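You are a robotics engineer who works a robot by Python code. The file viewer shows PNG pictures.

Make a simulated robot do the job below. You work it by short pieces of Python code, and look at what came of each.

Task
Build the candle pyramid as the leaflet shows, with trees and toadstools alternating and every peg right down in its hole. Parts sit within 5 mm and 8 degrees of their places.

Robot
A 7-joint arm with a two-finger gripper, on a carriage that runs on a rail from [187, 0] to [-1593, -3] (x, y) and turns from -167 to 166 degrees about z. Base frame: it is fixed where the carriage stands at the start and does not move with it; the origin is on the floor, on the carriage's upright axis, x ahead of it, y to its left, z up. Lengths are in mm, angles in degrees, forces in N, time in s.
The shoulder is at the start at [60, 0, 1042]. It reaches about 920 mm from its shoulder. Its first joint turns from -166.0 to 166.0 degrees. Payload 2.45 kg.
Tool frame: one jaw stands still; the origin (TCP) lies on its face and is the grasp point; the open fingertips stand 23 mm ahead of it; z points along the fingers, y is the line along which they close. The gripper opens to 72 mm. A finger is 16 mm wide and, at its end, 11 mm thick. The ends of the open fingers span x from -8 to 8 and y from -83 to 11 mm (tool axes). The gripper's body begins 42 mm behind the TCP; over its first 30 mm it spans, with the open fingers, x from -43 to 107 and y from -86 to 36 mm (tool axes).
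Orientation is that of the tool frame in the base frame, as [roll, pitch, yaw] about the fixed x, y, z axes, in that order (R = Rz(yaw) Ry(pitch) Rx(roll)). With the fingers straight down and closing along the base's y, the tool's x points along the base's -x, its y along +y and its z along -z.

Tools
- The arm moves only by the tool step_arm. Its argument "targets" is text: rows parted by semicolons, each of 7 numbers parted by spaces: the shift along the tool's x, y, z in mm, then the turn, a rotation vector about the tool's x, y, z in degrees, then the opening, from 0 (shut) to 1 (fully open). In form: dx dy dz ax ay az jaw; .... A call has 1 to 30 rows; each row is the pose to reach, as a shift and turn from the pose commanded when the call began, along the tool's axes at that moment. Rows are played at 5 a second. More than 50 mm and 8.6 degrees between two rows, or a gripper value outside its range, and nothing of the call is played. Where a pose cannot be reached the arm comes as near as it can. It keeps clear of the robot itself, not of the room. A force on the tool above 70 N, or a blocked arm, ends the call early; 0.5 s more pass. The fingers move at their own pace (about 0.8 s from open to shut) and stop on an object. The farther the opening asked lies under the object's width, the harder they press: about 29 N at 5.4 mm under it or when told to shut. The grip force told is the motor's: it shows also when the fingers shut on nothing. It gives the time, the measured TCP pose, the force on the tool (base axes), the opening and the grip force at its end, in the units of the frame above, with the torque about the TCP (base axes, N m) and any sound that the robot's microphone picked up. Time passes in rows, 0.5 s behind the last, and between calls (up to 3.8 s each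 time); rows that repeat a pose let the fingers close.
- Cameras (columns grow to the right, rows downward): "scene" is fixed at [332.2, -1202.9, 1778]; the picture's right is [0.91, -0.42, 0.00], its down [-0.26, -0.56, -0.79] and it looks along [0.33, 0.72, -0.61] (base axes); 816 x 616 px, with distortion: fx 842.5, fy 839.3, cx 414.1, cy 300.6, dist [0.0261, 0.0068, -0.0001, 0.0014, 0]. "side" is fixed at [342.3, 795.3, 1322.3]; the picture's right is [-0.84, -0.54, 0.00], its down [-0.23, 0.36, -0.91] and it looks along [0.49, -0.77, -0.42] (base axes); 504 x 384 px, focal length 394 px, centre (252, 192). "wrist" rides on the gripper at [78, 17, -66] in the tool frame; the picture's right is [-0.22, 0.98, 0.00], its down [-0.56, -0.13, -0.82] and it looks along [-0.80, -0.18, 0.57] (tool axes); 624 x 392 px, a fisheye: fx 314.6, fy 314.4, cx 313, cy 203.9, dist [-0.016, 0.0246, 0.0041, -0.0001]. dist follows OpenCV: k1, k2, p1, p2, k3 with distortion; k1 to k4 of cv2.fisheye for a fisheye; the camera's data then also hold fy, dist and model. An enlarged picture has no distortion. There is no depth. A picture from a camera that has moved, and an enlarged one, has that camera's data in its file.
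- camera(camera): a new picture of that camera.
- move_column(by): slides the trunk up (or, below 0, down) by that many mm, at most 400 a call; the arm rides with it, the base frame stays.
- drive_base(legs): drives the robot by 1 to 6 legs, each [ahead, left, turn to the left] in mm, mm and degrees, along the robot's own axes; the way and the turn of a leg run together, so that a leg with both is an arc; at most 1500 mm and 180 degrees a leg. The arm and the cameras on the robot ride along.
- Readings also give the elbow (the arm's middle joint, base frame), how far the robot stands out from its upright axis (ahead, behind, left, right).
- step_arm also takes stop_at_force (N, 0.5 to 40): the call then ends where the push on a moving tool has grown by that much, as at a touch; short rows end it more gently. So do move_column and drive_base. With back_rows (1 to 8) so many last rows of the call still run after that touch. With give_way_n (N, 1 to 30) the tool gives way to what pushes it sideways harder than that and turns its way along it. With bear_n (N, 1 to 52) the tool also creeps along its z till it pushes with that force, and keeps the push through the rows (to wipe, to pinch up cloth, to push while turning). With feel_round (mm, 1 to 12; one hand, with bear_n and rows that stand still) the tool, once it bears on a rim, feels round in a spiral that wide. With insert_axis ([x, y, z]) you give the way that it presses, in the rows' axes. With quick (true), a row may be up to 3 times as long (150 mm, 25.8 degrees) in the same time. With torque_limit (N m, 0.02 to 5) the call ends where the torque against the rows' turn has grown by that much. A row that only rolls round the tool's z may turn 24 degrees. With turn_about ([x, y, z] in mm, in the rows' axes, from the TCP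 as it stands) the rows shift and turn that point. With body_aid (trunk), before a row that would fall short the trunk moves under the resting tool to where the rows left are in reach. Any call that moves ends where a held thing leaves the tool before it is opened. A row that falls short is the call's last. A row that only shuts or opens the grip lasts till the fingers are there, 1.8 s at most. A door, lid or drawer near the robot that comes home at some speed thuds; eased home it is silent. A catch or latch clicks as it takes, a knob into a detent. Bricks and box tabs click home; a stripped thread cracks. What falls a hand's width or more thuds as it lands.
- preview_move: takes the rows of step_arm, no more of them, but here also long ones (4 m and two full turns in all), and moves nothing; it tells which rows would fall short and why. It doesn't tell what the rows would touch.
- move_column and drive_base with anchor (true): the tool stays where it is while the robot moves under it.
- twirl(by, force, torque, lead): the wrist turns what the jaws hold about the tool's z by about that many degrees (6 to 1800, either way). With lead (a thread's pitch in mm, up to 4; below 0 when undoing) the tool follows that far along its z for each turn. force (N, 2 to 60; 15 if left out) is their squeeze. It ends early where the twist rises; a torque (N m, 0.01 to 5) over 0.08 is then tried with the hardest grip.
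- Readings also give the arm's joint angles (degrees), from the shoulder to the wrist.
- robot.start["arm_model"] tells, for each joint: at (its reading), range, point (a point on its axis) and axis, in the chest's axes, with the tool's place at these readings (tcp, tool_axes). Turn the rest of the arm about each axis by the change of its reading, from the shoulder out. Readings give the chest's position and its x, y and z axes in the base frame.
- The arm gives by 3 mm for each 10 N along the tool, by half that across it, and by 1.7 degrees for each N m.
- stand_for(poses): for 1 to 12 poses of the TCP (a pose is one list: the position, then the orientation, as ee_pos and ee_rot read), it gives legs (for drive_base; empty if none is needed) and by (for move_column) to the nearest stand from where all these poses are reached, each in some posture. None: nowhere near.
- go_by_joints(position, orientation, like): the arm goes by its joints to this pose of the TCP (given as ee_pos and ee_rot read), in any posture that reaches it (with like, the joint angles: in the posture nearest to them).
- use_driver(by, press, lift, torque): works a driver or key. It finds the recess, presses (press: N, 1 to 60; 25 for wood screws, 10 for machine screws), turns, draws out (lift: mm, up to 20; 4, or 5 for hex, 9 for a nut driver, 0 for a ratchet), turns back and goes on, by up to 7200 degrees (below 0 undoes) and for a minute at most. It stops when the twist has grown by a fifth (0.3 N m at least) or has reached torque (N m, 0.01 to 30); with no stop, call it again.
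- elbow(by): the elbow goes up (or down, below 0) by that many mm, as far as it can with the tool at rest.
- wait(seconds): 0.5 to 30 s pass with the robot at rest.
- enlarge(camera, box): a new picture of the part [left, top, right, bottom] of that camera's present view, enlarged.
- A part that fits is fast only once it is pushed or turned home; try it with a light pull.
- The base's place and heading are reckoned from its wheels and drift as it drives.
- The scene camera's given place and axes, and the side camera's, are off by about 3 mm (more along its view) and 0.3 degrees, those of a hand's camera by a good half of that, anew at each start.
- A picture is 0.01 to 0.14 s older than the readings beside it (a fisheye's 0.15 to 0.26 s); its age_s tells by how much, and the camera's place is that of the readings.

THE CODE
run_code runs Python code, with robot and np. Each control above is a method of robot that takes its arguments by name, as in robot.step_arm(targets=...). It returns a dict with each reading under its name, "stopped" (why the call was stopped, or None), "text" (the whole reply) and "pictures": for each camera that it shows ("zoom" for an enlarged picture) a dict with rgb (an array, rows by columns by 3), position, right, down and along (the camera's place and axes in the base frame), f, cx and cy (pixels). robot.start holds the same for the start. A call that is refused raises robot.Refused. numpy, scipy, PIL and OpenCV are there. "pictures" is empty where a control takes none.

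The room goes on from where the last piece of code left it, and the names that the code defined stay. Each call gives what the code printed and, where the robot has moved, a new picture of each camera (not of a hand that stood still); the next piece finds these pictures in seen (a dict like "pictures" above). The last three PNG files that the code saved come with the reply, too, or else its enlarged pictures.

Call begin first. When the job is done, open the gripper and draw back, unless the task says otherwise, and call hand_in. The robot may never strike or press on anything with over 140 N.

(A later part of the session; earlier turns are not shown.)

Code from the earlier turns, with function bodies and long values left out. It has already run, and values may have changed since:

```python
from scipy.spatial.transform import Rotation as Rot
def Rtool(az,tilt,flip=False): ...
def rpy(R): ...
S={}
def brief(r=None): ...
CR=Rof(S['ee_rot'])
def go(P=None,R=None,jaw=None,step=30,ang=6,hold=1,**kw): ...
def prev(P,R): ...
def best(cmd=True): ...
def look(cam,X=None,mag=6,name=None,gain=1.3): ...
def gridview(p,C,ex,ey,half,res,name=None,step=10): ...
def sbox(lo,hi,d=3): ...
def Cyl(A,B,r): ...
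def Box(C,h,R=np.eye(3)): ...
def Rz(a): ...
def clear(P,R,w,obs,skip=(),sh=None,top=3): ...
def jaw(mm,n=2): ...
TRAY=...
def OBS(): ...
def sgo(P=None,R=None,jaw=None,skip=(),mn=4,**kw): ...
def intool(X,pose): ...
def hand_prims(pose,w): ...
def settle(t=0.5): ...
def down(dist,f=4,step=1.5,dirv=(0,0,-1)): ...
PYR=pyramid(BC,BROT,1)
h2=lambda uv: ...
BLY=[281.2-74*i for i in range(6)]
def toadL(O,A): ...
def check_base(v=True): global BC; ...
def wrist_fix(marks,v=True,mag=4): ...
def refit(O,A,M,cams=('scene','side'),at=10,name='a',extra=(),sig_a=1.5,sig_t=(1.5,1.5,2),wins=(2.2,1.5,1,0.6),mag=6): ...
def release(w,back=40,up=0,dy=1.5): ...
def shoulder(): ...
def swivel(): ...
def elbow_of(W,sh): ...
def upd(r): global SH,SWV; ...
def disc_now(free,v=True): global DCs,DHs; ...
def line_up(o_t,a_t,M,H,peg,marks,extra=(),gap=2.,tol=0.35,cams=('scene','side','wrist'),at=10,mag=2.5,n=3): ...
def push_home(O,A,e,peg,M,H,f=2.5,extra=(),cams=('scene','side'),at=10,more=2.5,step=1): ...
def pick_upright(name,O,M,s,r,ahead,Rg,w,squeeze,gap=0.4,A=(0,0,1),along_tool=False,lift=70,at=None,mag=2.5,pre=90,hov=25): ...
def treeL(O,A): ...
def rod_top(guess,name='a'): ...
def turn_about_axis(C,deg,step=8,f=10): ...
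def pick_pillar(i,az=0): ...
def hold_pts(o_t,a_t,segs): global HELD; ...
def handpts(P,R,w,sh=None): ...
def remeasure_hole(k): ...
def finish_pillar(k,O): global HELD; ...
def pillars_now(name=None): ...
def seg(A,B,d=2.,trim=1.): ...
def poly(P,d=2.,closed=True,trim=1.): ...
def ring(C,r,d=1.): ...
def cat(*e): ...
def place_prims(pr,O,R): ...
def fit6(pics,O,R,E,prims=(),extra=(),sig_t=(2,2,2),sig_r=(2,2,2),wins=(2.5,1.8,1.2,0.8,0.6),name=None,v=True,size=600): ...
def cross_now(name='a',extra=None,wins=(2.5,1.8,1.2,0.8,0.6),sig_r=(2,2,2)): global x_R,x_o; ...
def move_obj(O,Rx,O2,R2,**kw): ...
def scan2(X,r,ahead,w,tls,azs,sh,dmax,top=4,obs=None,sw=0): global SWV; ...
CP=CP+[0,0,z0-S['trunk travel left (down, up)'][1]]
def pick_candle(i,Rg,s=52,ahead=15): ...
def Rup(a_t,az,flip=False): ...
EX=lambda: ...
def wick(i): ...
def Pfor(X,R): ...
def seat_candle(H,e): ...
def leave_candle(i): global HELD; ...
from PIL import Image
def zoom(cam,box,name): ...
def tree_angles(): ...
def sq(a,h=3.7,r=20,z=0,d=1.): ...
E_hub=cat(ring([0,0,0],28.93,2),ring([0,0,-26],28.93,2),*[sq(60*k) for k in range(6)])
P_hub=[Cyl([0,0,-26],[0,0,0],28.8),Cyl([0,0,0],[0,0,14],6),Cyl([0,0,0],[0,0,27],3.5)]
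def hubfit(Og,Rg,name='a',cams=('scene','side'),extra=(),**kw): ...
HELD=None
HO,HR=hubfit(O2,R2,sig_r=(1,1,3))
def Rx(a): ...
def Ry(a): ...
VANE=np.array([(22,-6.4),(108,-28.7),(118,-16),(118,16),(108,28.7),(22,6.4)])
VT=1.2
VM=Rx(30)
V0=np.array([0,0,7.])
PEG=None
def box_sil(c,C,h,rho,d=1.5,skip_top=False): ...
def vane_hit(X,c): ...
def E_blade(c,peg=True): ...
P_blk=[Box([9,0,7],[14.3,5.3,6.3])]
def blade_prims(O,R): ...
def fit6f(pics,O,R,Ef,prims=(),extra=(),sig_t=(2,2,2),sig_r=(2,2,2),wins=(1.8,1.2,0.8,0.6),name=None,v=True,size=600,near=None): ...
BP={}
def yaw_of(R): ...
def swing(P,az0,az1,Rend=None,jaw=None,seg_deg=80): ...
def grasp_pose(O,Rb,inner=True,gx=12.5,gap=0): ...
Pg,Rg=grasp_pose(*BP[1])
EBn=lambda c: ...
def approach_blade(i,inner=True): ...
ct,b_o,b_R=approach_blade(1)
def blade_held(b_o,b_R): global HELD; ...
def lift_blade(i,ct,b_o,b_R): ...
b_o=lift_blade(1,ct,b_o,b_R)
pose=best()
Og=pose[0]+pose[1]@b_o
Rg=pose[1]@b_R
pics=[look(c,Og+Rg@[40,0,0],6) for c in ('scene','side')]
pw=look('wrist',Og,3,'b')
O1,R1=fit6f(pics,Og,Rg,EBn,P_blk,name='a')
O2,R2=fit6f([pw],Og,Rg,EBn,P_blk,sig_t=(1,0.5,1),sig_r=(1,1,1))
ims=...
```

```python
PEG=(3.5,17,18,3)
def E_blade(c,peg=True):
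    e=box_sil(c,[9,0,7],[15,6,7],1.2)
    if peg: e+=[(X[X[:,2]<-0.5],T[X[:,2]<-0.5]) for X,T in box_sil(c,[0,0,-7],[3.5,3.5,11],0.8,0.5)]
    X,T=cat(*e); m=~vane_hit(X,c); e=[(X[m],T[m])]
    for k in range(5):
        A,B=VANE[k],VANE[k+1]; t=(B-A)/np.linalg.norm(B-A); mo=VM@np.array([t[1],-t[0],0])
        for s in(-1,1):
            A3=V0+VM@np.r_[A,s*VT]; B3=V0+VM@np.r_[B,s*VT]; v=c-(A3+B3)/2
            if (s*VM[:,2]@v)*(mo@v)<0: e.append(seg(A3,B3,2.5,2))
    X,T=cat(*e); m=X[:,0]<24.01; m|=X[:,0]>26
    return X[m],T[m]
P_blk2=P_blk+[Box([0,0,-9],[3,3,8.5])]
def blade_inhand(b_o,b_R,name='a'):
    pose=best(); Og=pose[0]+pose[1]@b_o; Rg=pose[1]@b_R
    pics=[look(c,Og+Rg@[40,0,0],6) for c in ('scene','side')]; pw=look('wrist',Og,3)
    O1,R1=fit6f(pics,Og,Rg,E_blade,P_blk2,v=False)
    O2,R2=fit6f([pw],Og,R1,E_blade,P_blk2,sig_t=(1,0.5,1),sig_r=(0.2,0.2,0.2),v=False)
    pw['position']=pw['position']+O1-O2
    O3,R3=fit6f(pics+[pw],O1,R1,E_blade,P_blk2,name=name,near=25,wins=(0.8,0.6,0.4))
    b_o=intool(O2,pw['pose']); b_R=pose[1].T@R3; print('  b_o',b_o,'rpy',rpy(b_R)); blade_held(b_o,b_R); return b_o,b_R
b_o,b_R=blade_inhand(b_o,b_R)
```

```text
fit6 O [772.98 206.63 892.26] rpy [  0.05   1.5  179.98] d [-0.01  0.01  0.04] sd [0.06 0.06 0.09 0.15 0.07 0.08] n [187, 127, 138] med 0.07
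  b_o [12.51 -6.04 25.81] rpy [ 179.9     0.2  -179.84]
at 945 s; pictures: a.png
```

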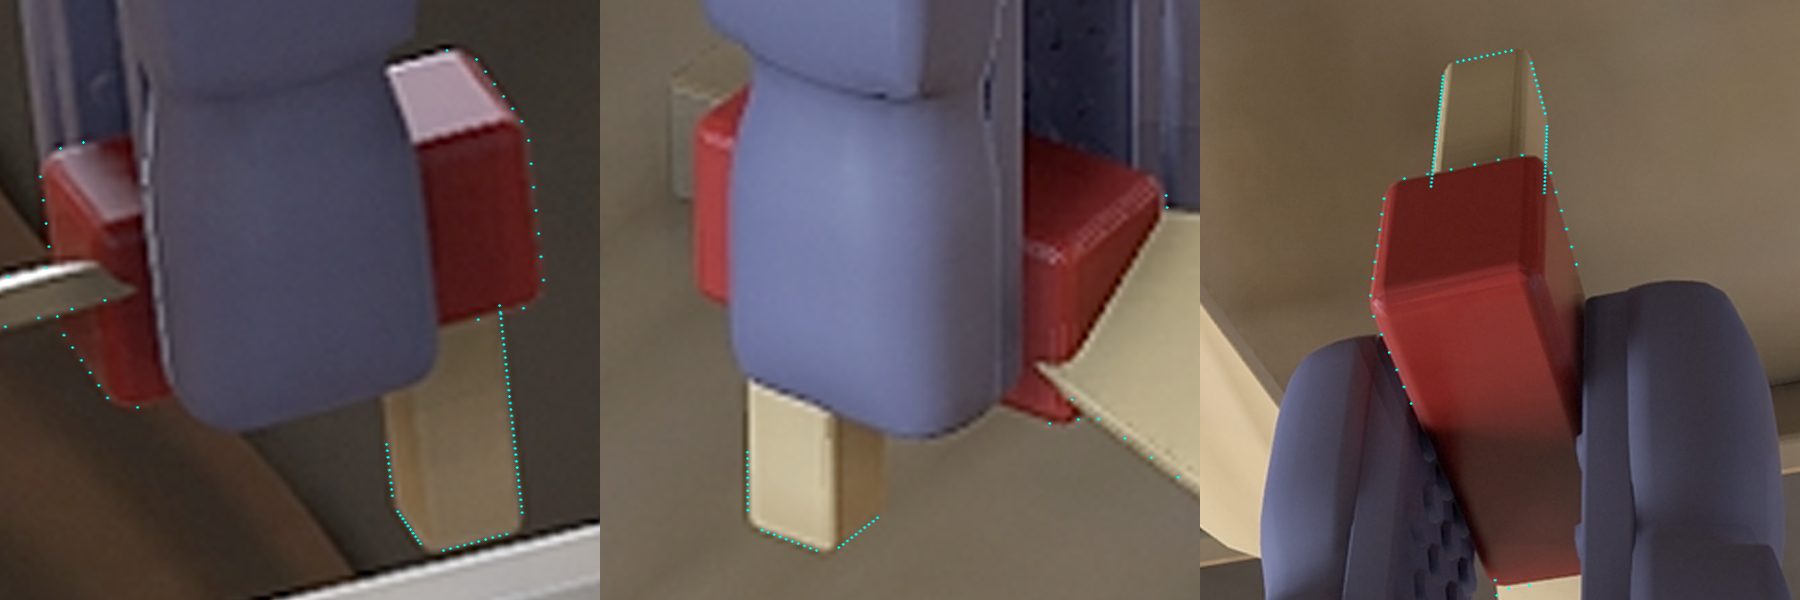

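```python
def slot(k): return HO+HR@Rz(60*k)@[20,0,0],HR@Rz(60*k)
def tool_for(O,Rb): R=Rb@b_R.T; return O-R@b_o,R
def placed(): return [o for n,v_ in PYR.items() if n.startswith('blade') for o in v_]
def rel(k,Og=None,Rg=None,name='a',hubname='b'):
    global HO,HR
    pose=best()
    if Og is None: Og=pose[0]+pose[1]@b_o; Rg=pose[1]@b_R
    mid=HO+Rg@[45,0,10]
    pics=[look(c,mid,6) for c in ('scene','side')]; pw=look('wrist',HO+Rg@[8,0,3],2.6)
    occ=placed()+blade_prims(Og,Rg)+place_prims([Box([0,0,-9],[3.5,3.5,9])],Og,Rg)
    HO,HR=fit6(pics,HO,HR,E_hub,P_hub,extra=occ,wins=(1.5,1,0.8,0.5),sig_r=(1,1,3),v=False)
    Ow,Rw=fit6([pw],HO,HR,E_hub,P_hub,extra=occ,wins=(1.8,1.2,0.8,0.5,0.4),sig_r=(0.3,0.3,0.5),v=False,name=hubname)
    dw=HO-Ow; pw['position']=pw['position']+dw
    a,b=pw.get('hand') or hand_prims(best(),S['gripper_width'])
    ex=placed()+place_prims(P_hub[1:],HO,HR)+place_prims([Cyl([0,0,-26],[0,0,-0.9],28)],HO,HR)
    O1,R1=fit6f(pics,Og+dw,Rg,E_blade,P_blk2,extra=ex,wins=(1.2,0.8,0.6),sig_t=(1,1,1),sig_r=(0.7,0.7,0.7),v=False)
    O2,R2=fit6f([pw],Og+dw,R1,E_blade,P_blk2,extra=ex,wins=(0.8,0.6,0.4),sig_t=(0.3,0.3,0.3),sig_r=(0.2,0.2,0.2),v=False)
    O3,R3=fit6f(pics+[pw],(O1+O2)/2,R1,E_blade,P_blk2,extra=ex,wins=(0.8,0.6,0.4),sig_t=(1,1,1),sig_r=(0.7,0.7,0.7),v=False,name=name,near=25)
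    Hs,Rs=slot(k); f=lambda O,R:Rs.T@(O-18*R[:,2]-Hs)
    print('  hub',HO,rpy(HR),'dw',dw,'wyaw',round(rpy(Rw)[2]-rpy(HR)[2],2)); print('  tip in slot: fixed',f(O1,R1),'wrist',f(O2,R2),'all',f(O3,R3),'rot',rpy(Rs.T@R3))
    return O3,R3,f(O3,R3),pw
Hs,Rs=slot(0); Pt,Rt=tool_for(Hs+[0,0,22],Rs)
sgo([770,150,1000]); swing([790,-120,1110],180,30); sgo(Pt+[0,0,60],Rt); sgo(Pt+[0,0,15],step=12); sgo(Pt,step=5,mn=2); settle()
O3,R3,e,pw=rel(0); print(S['joint angles'])
```

```text
[15.5, 34.2, 4.8, 85.7, -22.5, 70.8, -59.6] [495.3, -65.1, 1422.0]
  hub [ 792.83 -319.23 1001.37] [ 0.13 -0.    0.67] dw [0.3  0.57 0.32] wyaw 0.08
  tip in slot: fixed [0.58 0.75 5.27] wrist [0.88 0.76 4.76] all [0.6  0.83 5.23] rot [ 0.12  0.3  -0.08]
[26.9, 53.2, -3.0, 59.1, -20.5, 80.7, -53.5]
at 959 s; pictures: scene, wrist, side, b.png, a.png
```

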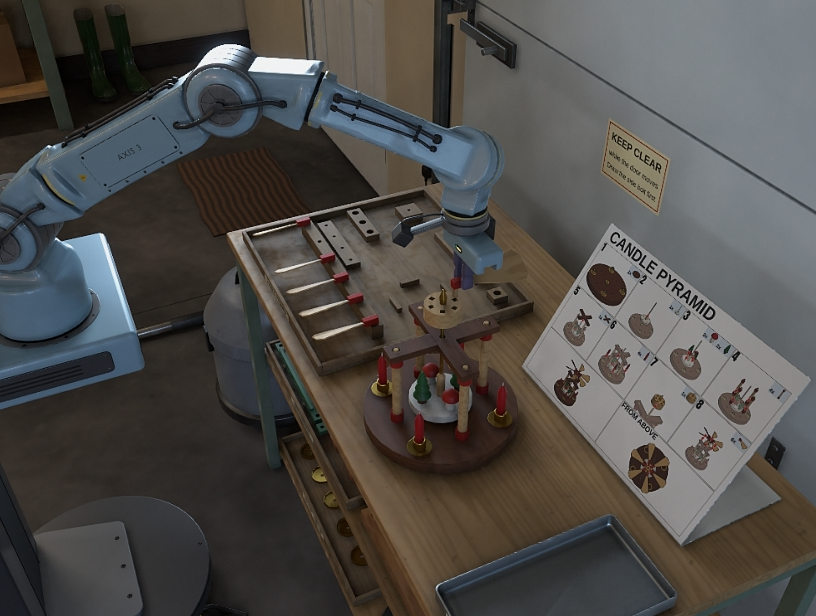

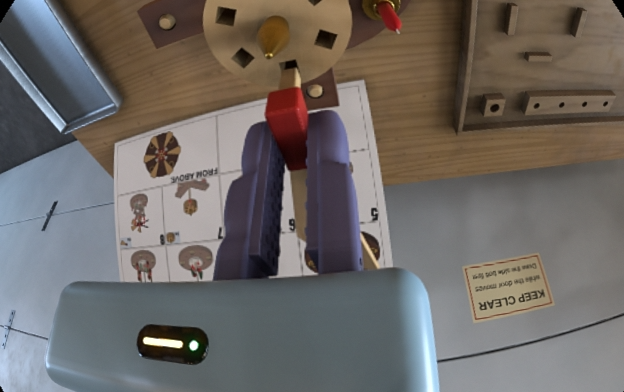

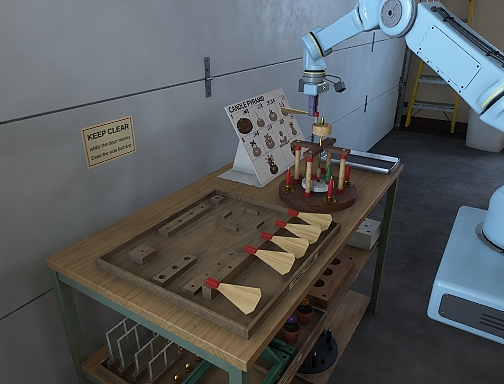

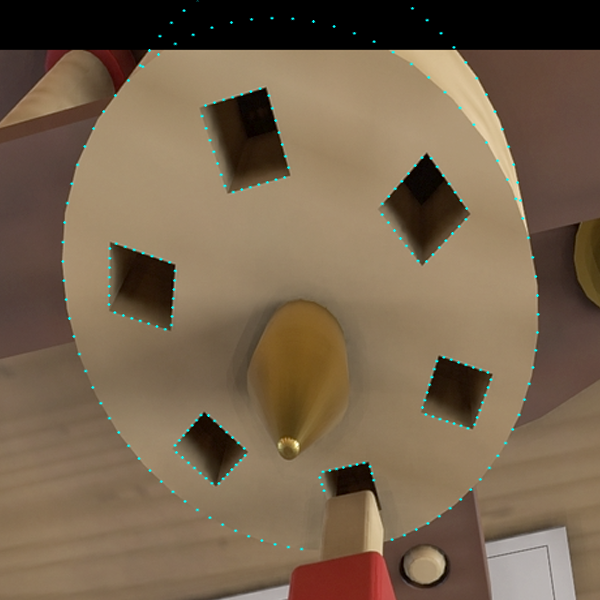

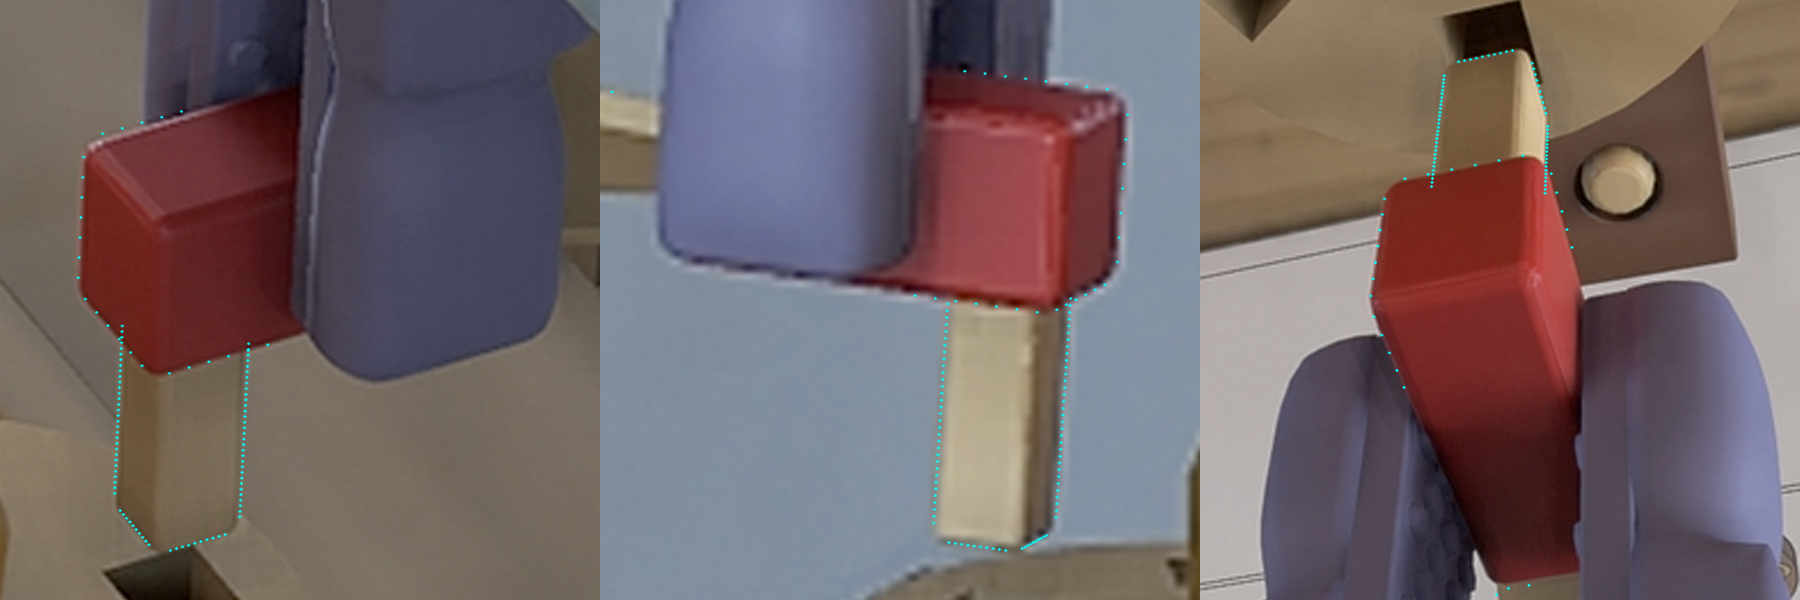

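```python
def align_blade(k,O3,R3,e,h=1.3,tol=0.28,n=7):
    rng=np.random.default_rng(int(S['time']) if 'time' in S else 0)
    for it in range(n):
        Hs,Rs=slot(k); g=1.0 if it==0 else 0.7
        d=Rs@np.array([-e[0]*g,-e[1]*g,(h-e[2])*(1 if it==0 else 0.5)]); tip=O3-18*R3[:,2]
        rv=Rot.from_matrix(Rs@R3.T).as_rotvec()*g; dR=Rot.from_rotvec(rv).as_matrix()
        Pb=best(False)[0]
        go(tip+d+dR@(CP-tip),dR@CR,step=3); settle()
        O3,R3,e,pw=rel(k)
        if max(abs(e[0]),abs(e[1]))<tol and e[2]<h+1: return O3,R3,e,True
    return O3,R3,e,False
O3,R3,e,ok=align_blade(0,O3,R3,e); print(ok); brief()
```

```text
hub [ 792.83 -319.22 1001.37] [0.14 0.   0.66] dw [0.66 0.23 0.24] wyaw 0.04
  tip in slot: fixed [ 0.13 -0.61  0.56] wrist [ 0.39 -0.67  0.04] all [ 0.13 -0.57  0.55] rot [-0.14 -0.11 -0.06]
  hub [ 792.83 -319.23 1001.37] [0.14 0.01 0.66] dw [0.69 0.19 0.18] wyaw 0.04
  tip in slot: fixed [ 0.18 -0.56  0.59] wrist [ 0.44 -0.62  0.08] all [ 0.18 -0.52  0.58] rot [-0.12 -0.13 -0.05]
  hub [ 792.83 -319.23 1001.37] [ 0.13 -0.    0.67] dw [0.05 0.58 0.26] wyaw 0.04
  tip in slot: fixed [0.64 0.33 1.59] wrist [0.91 0.24 1.1 ] all [0.64 0.35 1.56] rot [-0.16 -0.15 -0.06]
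  hub [ 792.83 -319.23 1001.37] [0.13 0.   0.67] dw [0.48 0.5  0.18] wyaw 0.04
  tip in slot: fixed [-0.44  0.8   1.61] wrist [-0.19  0.73  1.17] all [-0.44  0.83  1.61] rot [ 0.06  0.32 -0.05]
  hub [ 792.83 -319.23 1001.37] [ 0.13 -0.    0.66] dw [0.22 0.63 0.46] wyaw 0.05
  tip in slot: fixed [-0.89 -0.13  1.61] wrist [-0.62 -0.25  1.16] all [-0.88 -0.14  1.61] rot [ 0.07  0.34 -0.03]
  hub [ 792.85 -319.22 1001.38] [0.13 0.01 0.65] dw [0.42 0.55 0.61] wyaw 0.08
  tip in slot: fixed [ 0.15 -0.23  1.3 ] wrist [ 0.42 -0.2   0.82] all [ 0.15 -0.13  1.27] rot [ 0.26 -0.37  0.42]
True
t 965.4 pos [ 824.7 -314.1 1045.4] rot [ 179.6    0.2 -178.7] F [-0.2  1.2 -0.7] M [ 0.02 -0.01  0.04] w 10.9 g 22.2 stop None
at 965 s; pictures: scene, wrist, side, b.png, a.png
```

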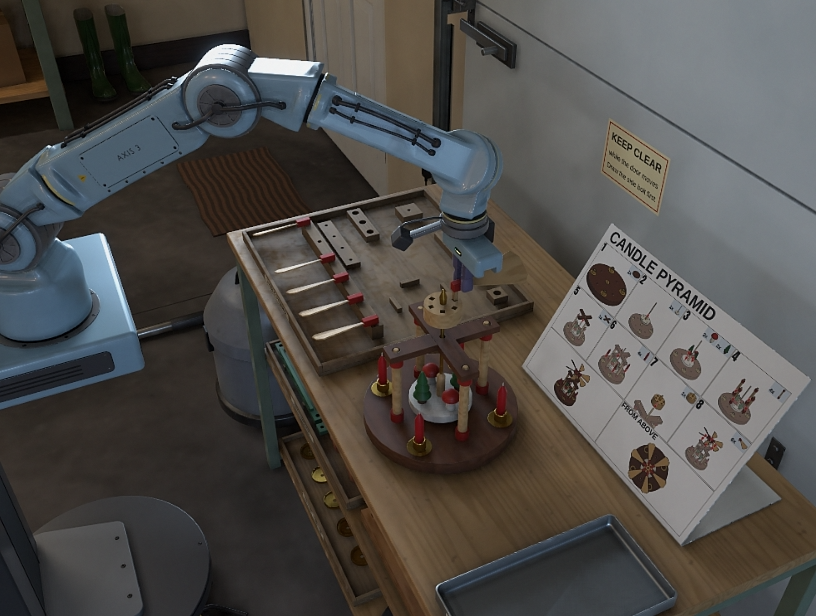

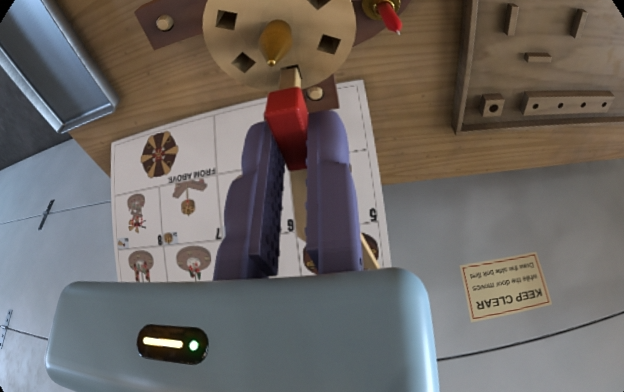

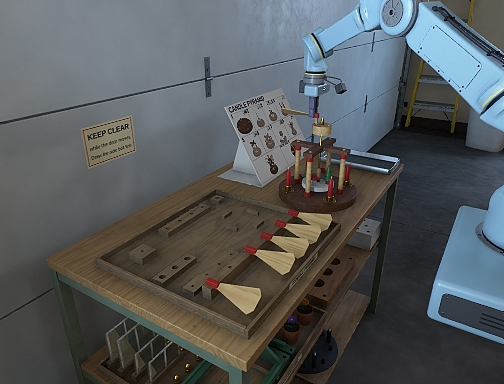

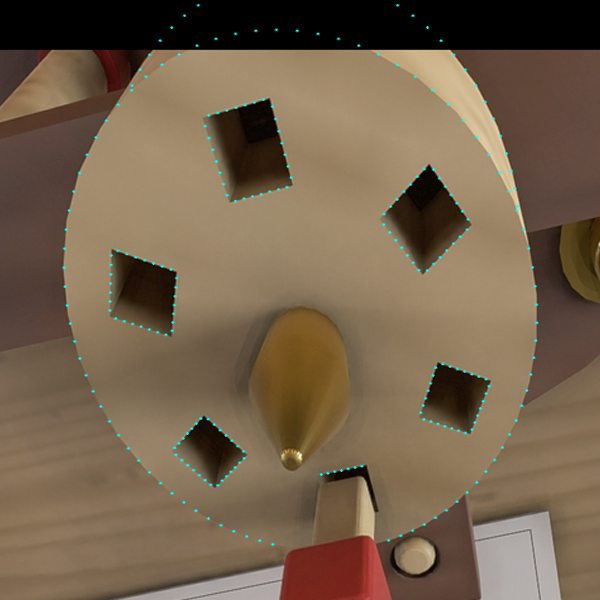

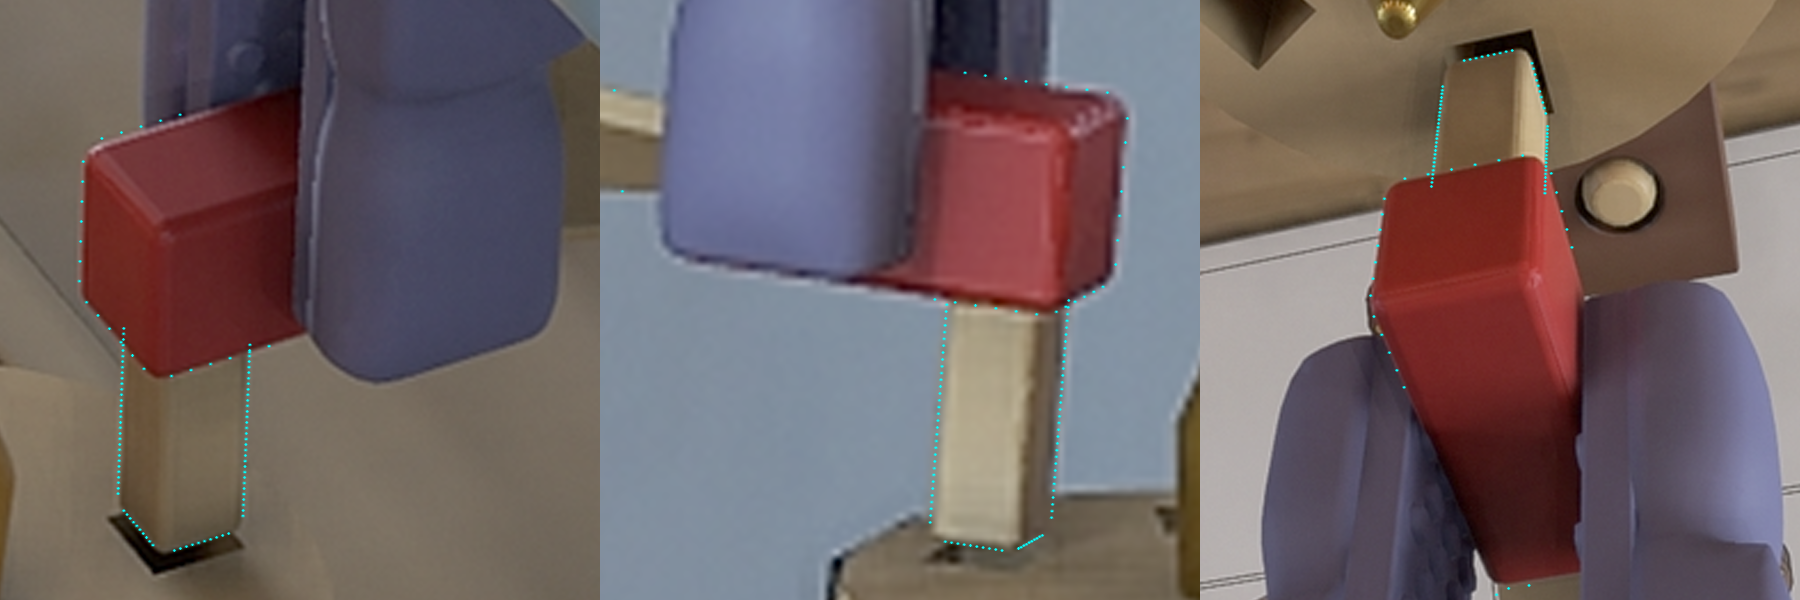

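```python
r=down(6,2.5,step=0.7); settle()
O3,R3,e,pw=rel(0); brief()
```

```text
went 6.23 F [-0.4, 0.2, -0.7] stop None
  hub [ 793.14 -319.3  1001.39] [ 0.14 -0.07  0.18] dw [0.51 0.3  0.27] wyaw 0.06
  tip in slot: fixed [ 0.2  -0.14 -5.17] wrist [ 0.5  -0.16 -5.52] all [ 0.22 -0.09 -5.17] rot [ 0.34 -0.27  1.  ]
t 968.0 pos [ 824.9 -314.5 1039.7] rot [ 179.6    0.2 -178.7] F [-0.1  0.9 -1.1] M [0.01 0.04 0.  ] w 10.9 g 21.4 stop None
at 968 s; pictures: scene, wrist, side, b.png, a.png
```

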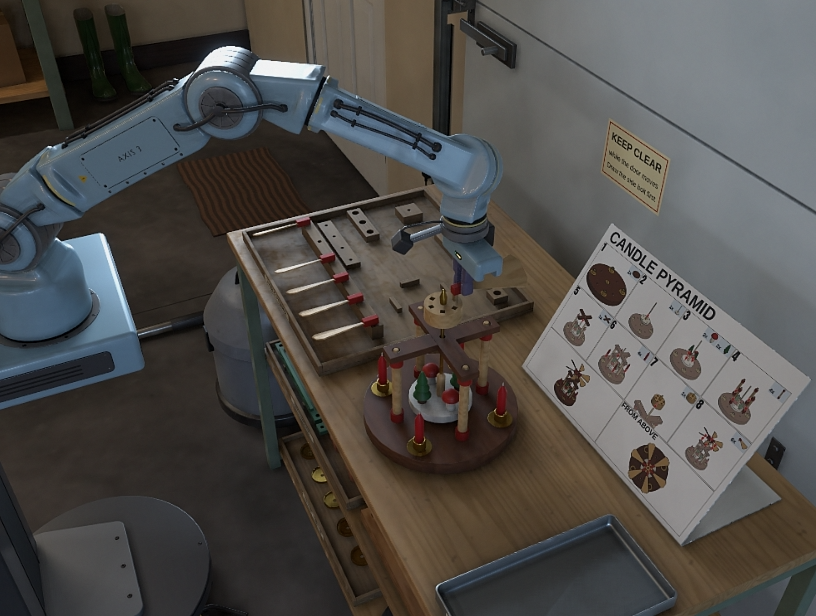

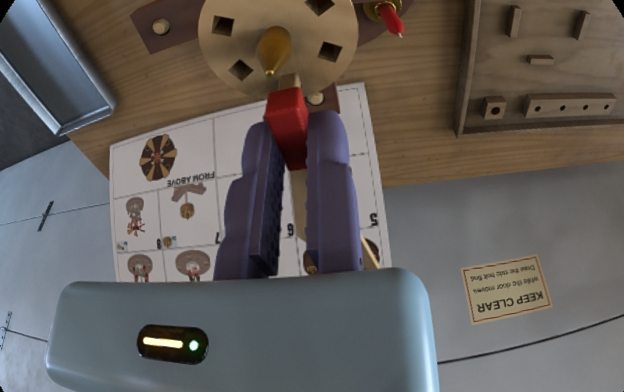

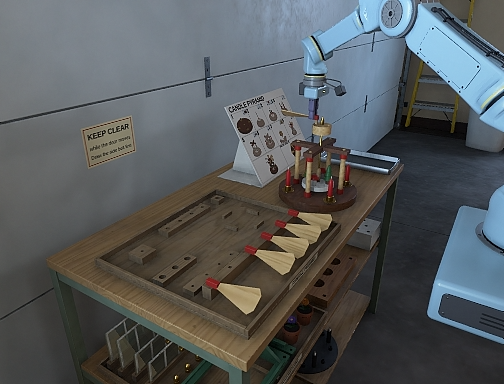

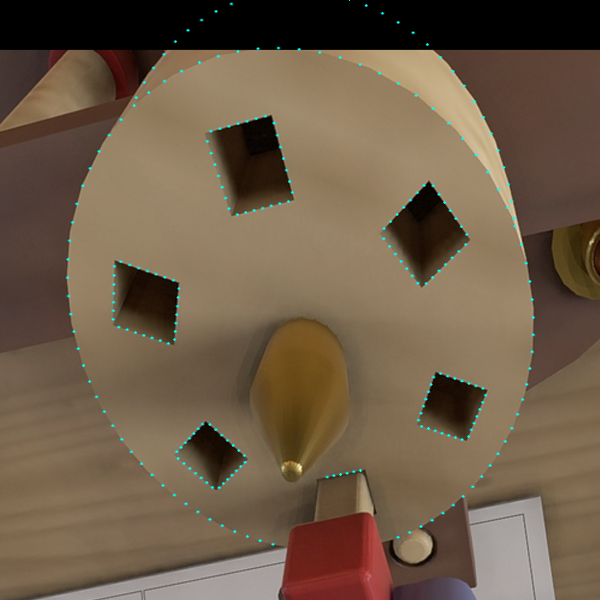

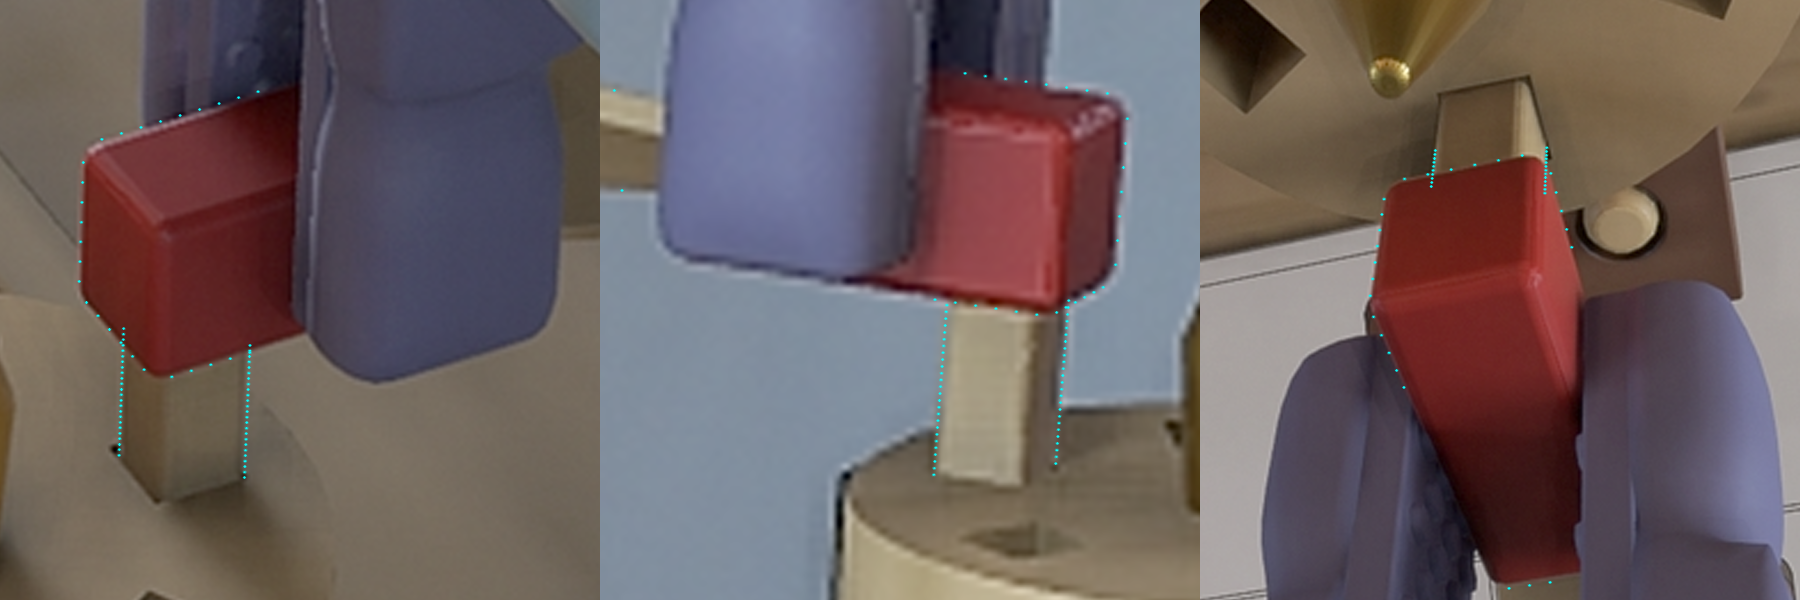

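```python
r=down(18+e[2]+2.5,3,step=0.8); settle()
O3,R3,e,pw=rel(0); brief()
```

```text
>> stopped in row 20: the force on the tool changed by as much as was asked; the commanded pose now lies on the row's line, as far along as the tool got
went 13.32 F [0.3, 1.1, 1.4] stop stopped in row 20: the force on the tool changed by as much as was asked; the commanded pose now lies on the row's line, as far along as the tool got
  hub [ 793.07 -319.38 1001.41] [0.57 0.69 0.21] dw [-0.05 -0.22  0.53] wyaw 0.15
  tip in slot: fixed [  0.31  -0.1  -17.9 ] wrist [  0.49  -0.13 -18.23] all [  0.33  -0.09 -17.93] rot [-0.25 -1.07  0.96]
t 973.2 pos [ 825.5 -313.4 1026.4] rot [ 179.6    0.2 -178.7] F [0.  0.1 1.1] M [-0.01  0.04 -0.01] w 10.9 g 21.9 stop None
at 973 s; pictures: scene, wrist, side, b.png, a.png
```

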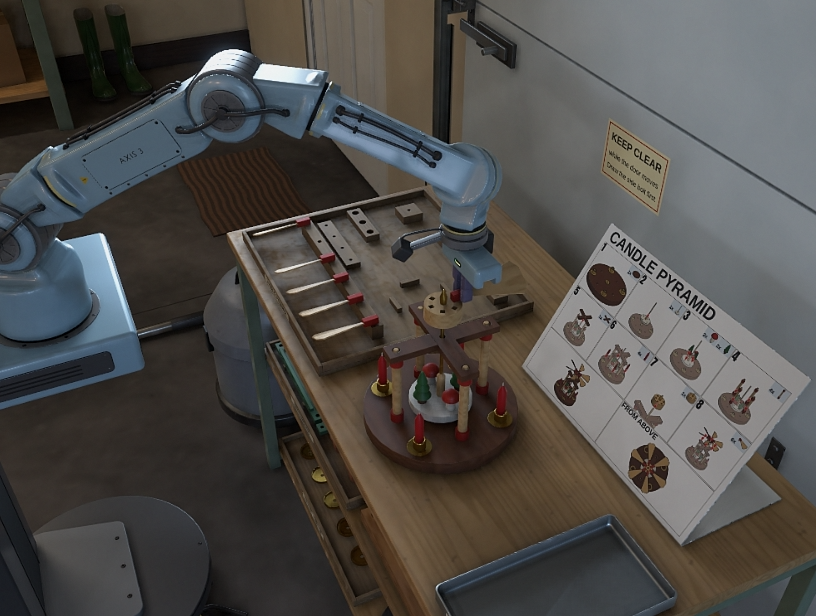

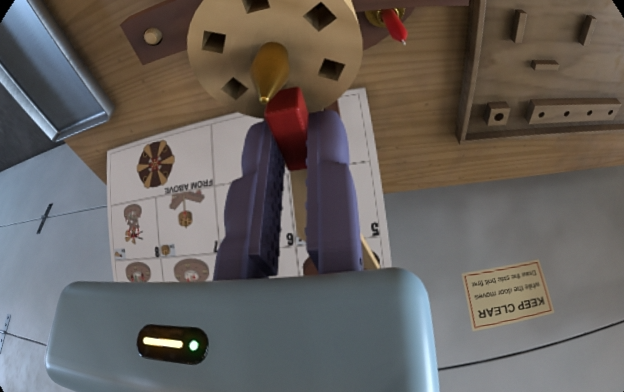

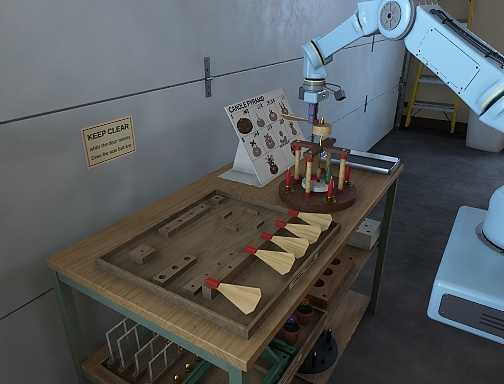

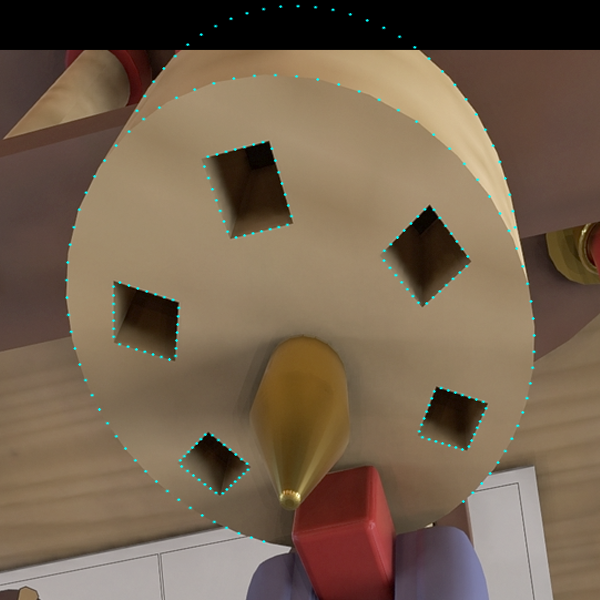

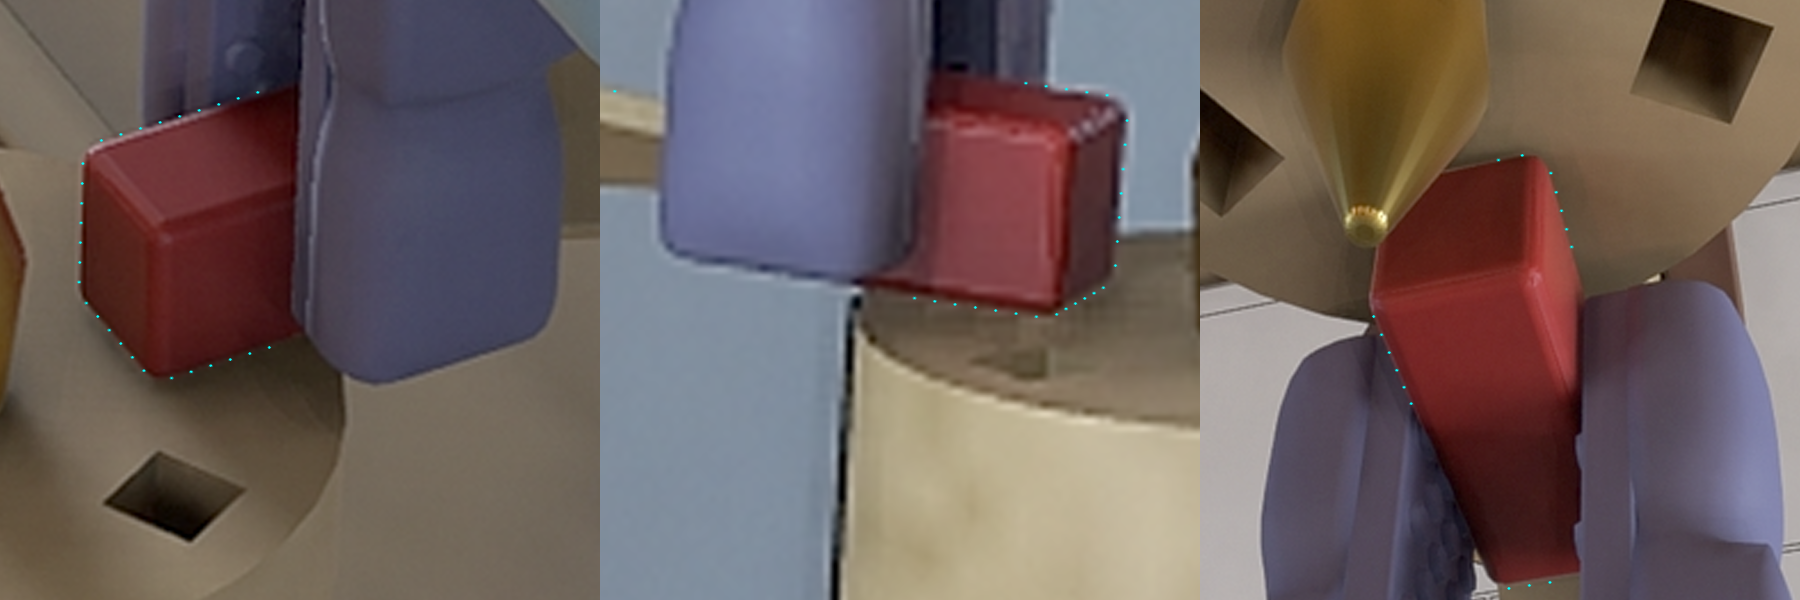

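```python
BL={}
def leave_blade(k,O3,R3):
    global HELD
    HELD=None; jaw(17.5,3); go(CP+2.5*CR[:,1],step=1.5); go(CP+[0,0,20],step=5); go(CP+[0,0,50],step=20)
    BL[k]=(O3,R3); PYR['blade%d'%k]=blade_prims(O3,R3); settle()
def survey(name='a',show_k=None):
    global HO,HR
    pics=[look(c,HO,6) for c in ('scene','side')]; H0,R0=HO.copy(),HR.copy()
    HO,HR=fit6(pics,HO,HR,E_hub,P_hub,extra=placed(),wins=(2,1.5,1,0.8,0.5),sig_r=(1,1,4),v=False,name=name); PYR['hub']=place_prims(P_hub,HO,HR)
    print('hub',HO,rpy(HR))
    for k in BL:
        Hs,Rs=slot(k); Rg=Rs@Ry(1.3)
        pics=[look(c,Hs+Rs@[50,0,5],6) for c in ('scene','side')]
        ex=[o for n,v_ in PYR.items() if n.startswith(('blade','hub')) and n!='blade%d'%k for o in v_]
        O,R=fit6f(pics,Hs+[0,0,0.2],Rg,EBn,P_blk,extra=ex,sig_t=(0.5,0.5,2),sig_r=(1,1.5,2),v=False,name='b' if k==show_k else None,wins=(2.5,1.8,1.2,0.8,0.6))
        BL[k]=(O,R); PYR['blade%d'%k]=blade_prims(O,R); print('  blade',k,'in slot',Rs.T@(O-Hs),rpy(Rs.T@R))
leave_blade(0,O3,R3)
swing([780,-150,1090],0,-70,jaw=20/72); settle()
survey(show_k=0)
```

```text
[2.0, 36.4, -21.2, 88.3, -4.0, 67.8, 24.7] [511.2, -22.0, 1410.8]
hub [ 793.35 -319.32 1001.4 ] [ 0.62  1.41 -0.5 ]
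  blade 0 in slot [0.06 0.01 0.26] [ 0.19  1.56 -0.08]
at 982 s; pictures: scene, wrist, side, a.png, b.png
```

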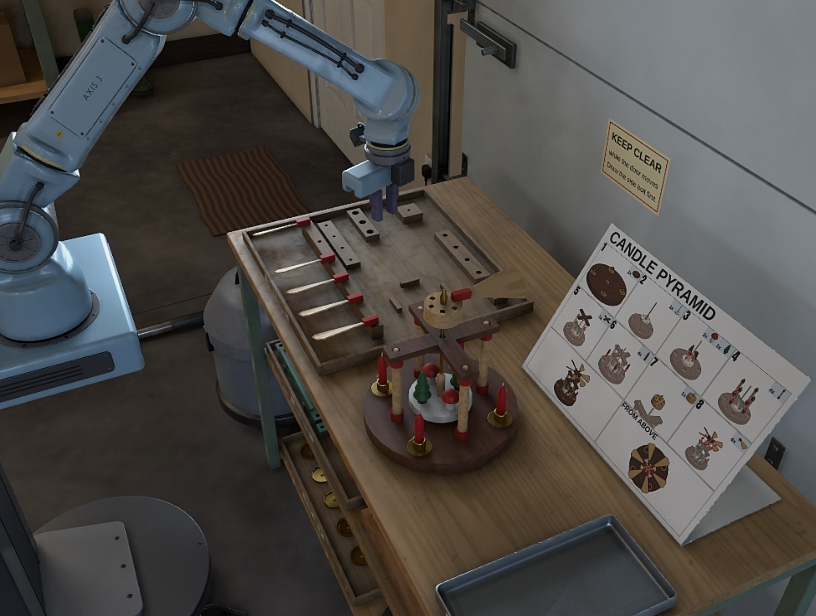

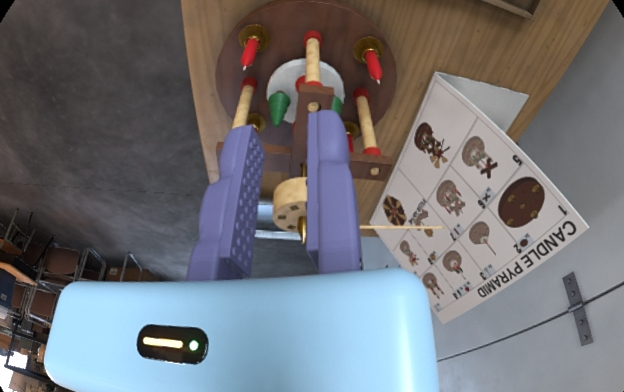

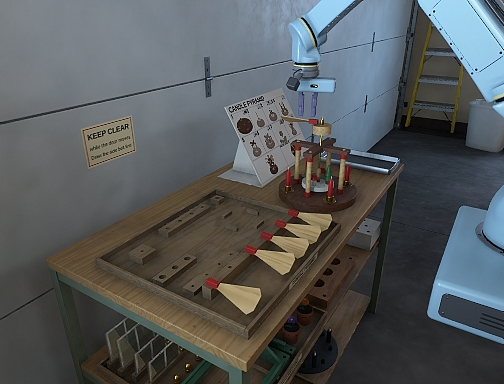

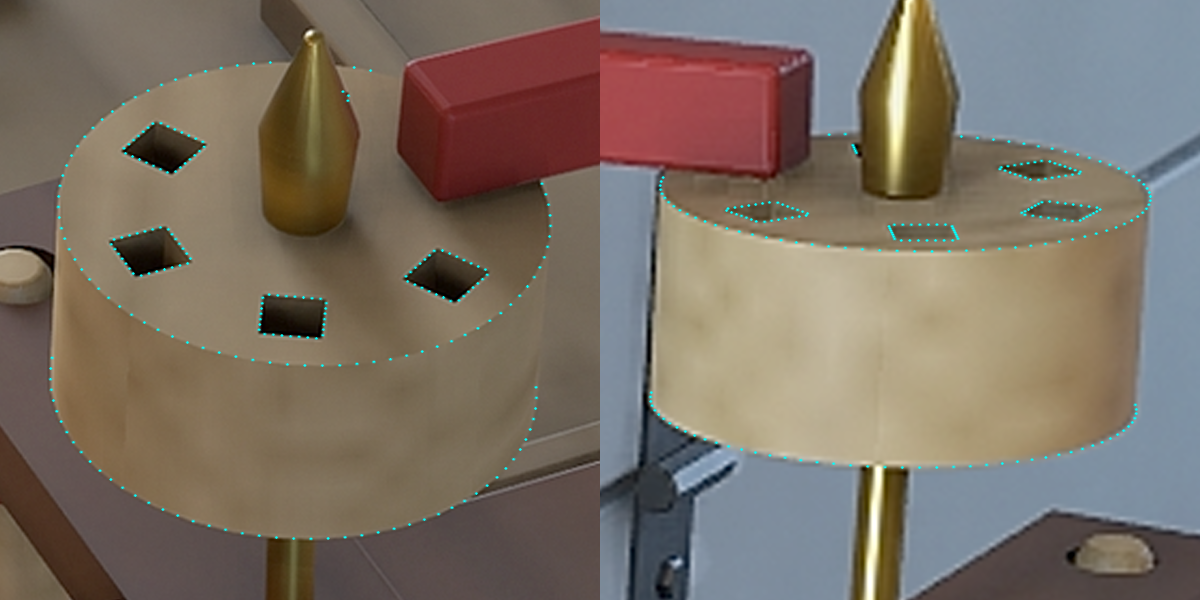

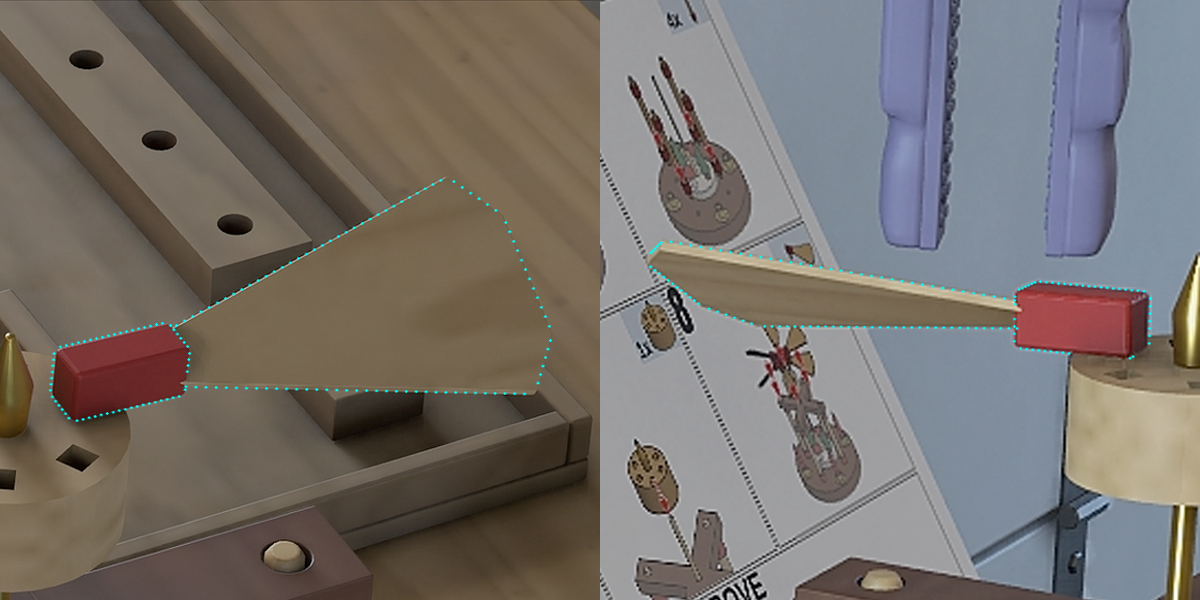

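```python
Pg,Rg=grasp_pose(*BP[5])
swing(Pg+[0,0,130],-70,-140,jaw=20/72)
print(prev(Pg+[0,0,55],Rg))
ct,b_o,b_R=approach_blade(5)
```

```text
[-13.5, 48.7, -35.7, 101.0, 25.8, 50.7, 84.2] [567.4, 54.9, 1348.7]
every row is in reach
fit6 O [773.42 -87.78 798.38] rpy [  -0.18    1.72 -179.88] d [-0.48  0.92 -0.22] sd [0.37 0.18 0.57 0.28 0.26 0.1 ] n [95] med 0.03
  in tool [ -1.46 -10.    43.55]
fit6 O [773.58 -87.53 798.01] rpy [  -0.24    1.73 -179.87] d [-0.32  1.17 -0.59] sd [0.41 0.2  0.54 0.33 0.25 0.12] n [85] med 0.04
  in tool [ 0.32 -8.9  23.14] [-13.5, 64.6, -35.9, 100.5, 53.0, 42.1, 107.6] [617.6, 69.5, 1251.4]
at 991 s; pictures: scene, wrist, side, a.png
```

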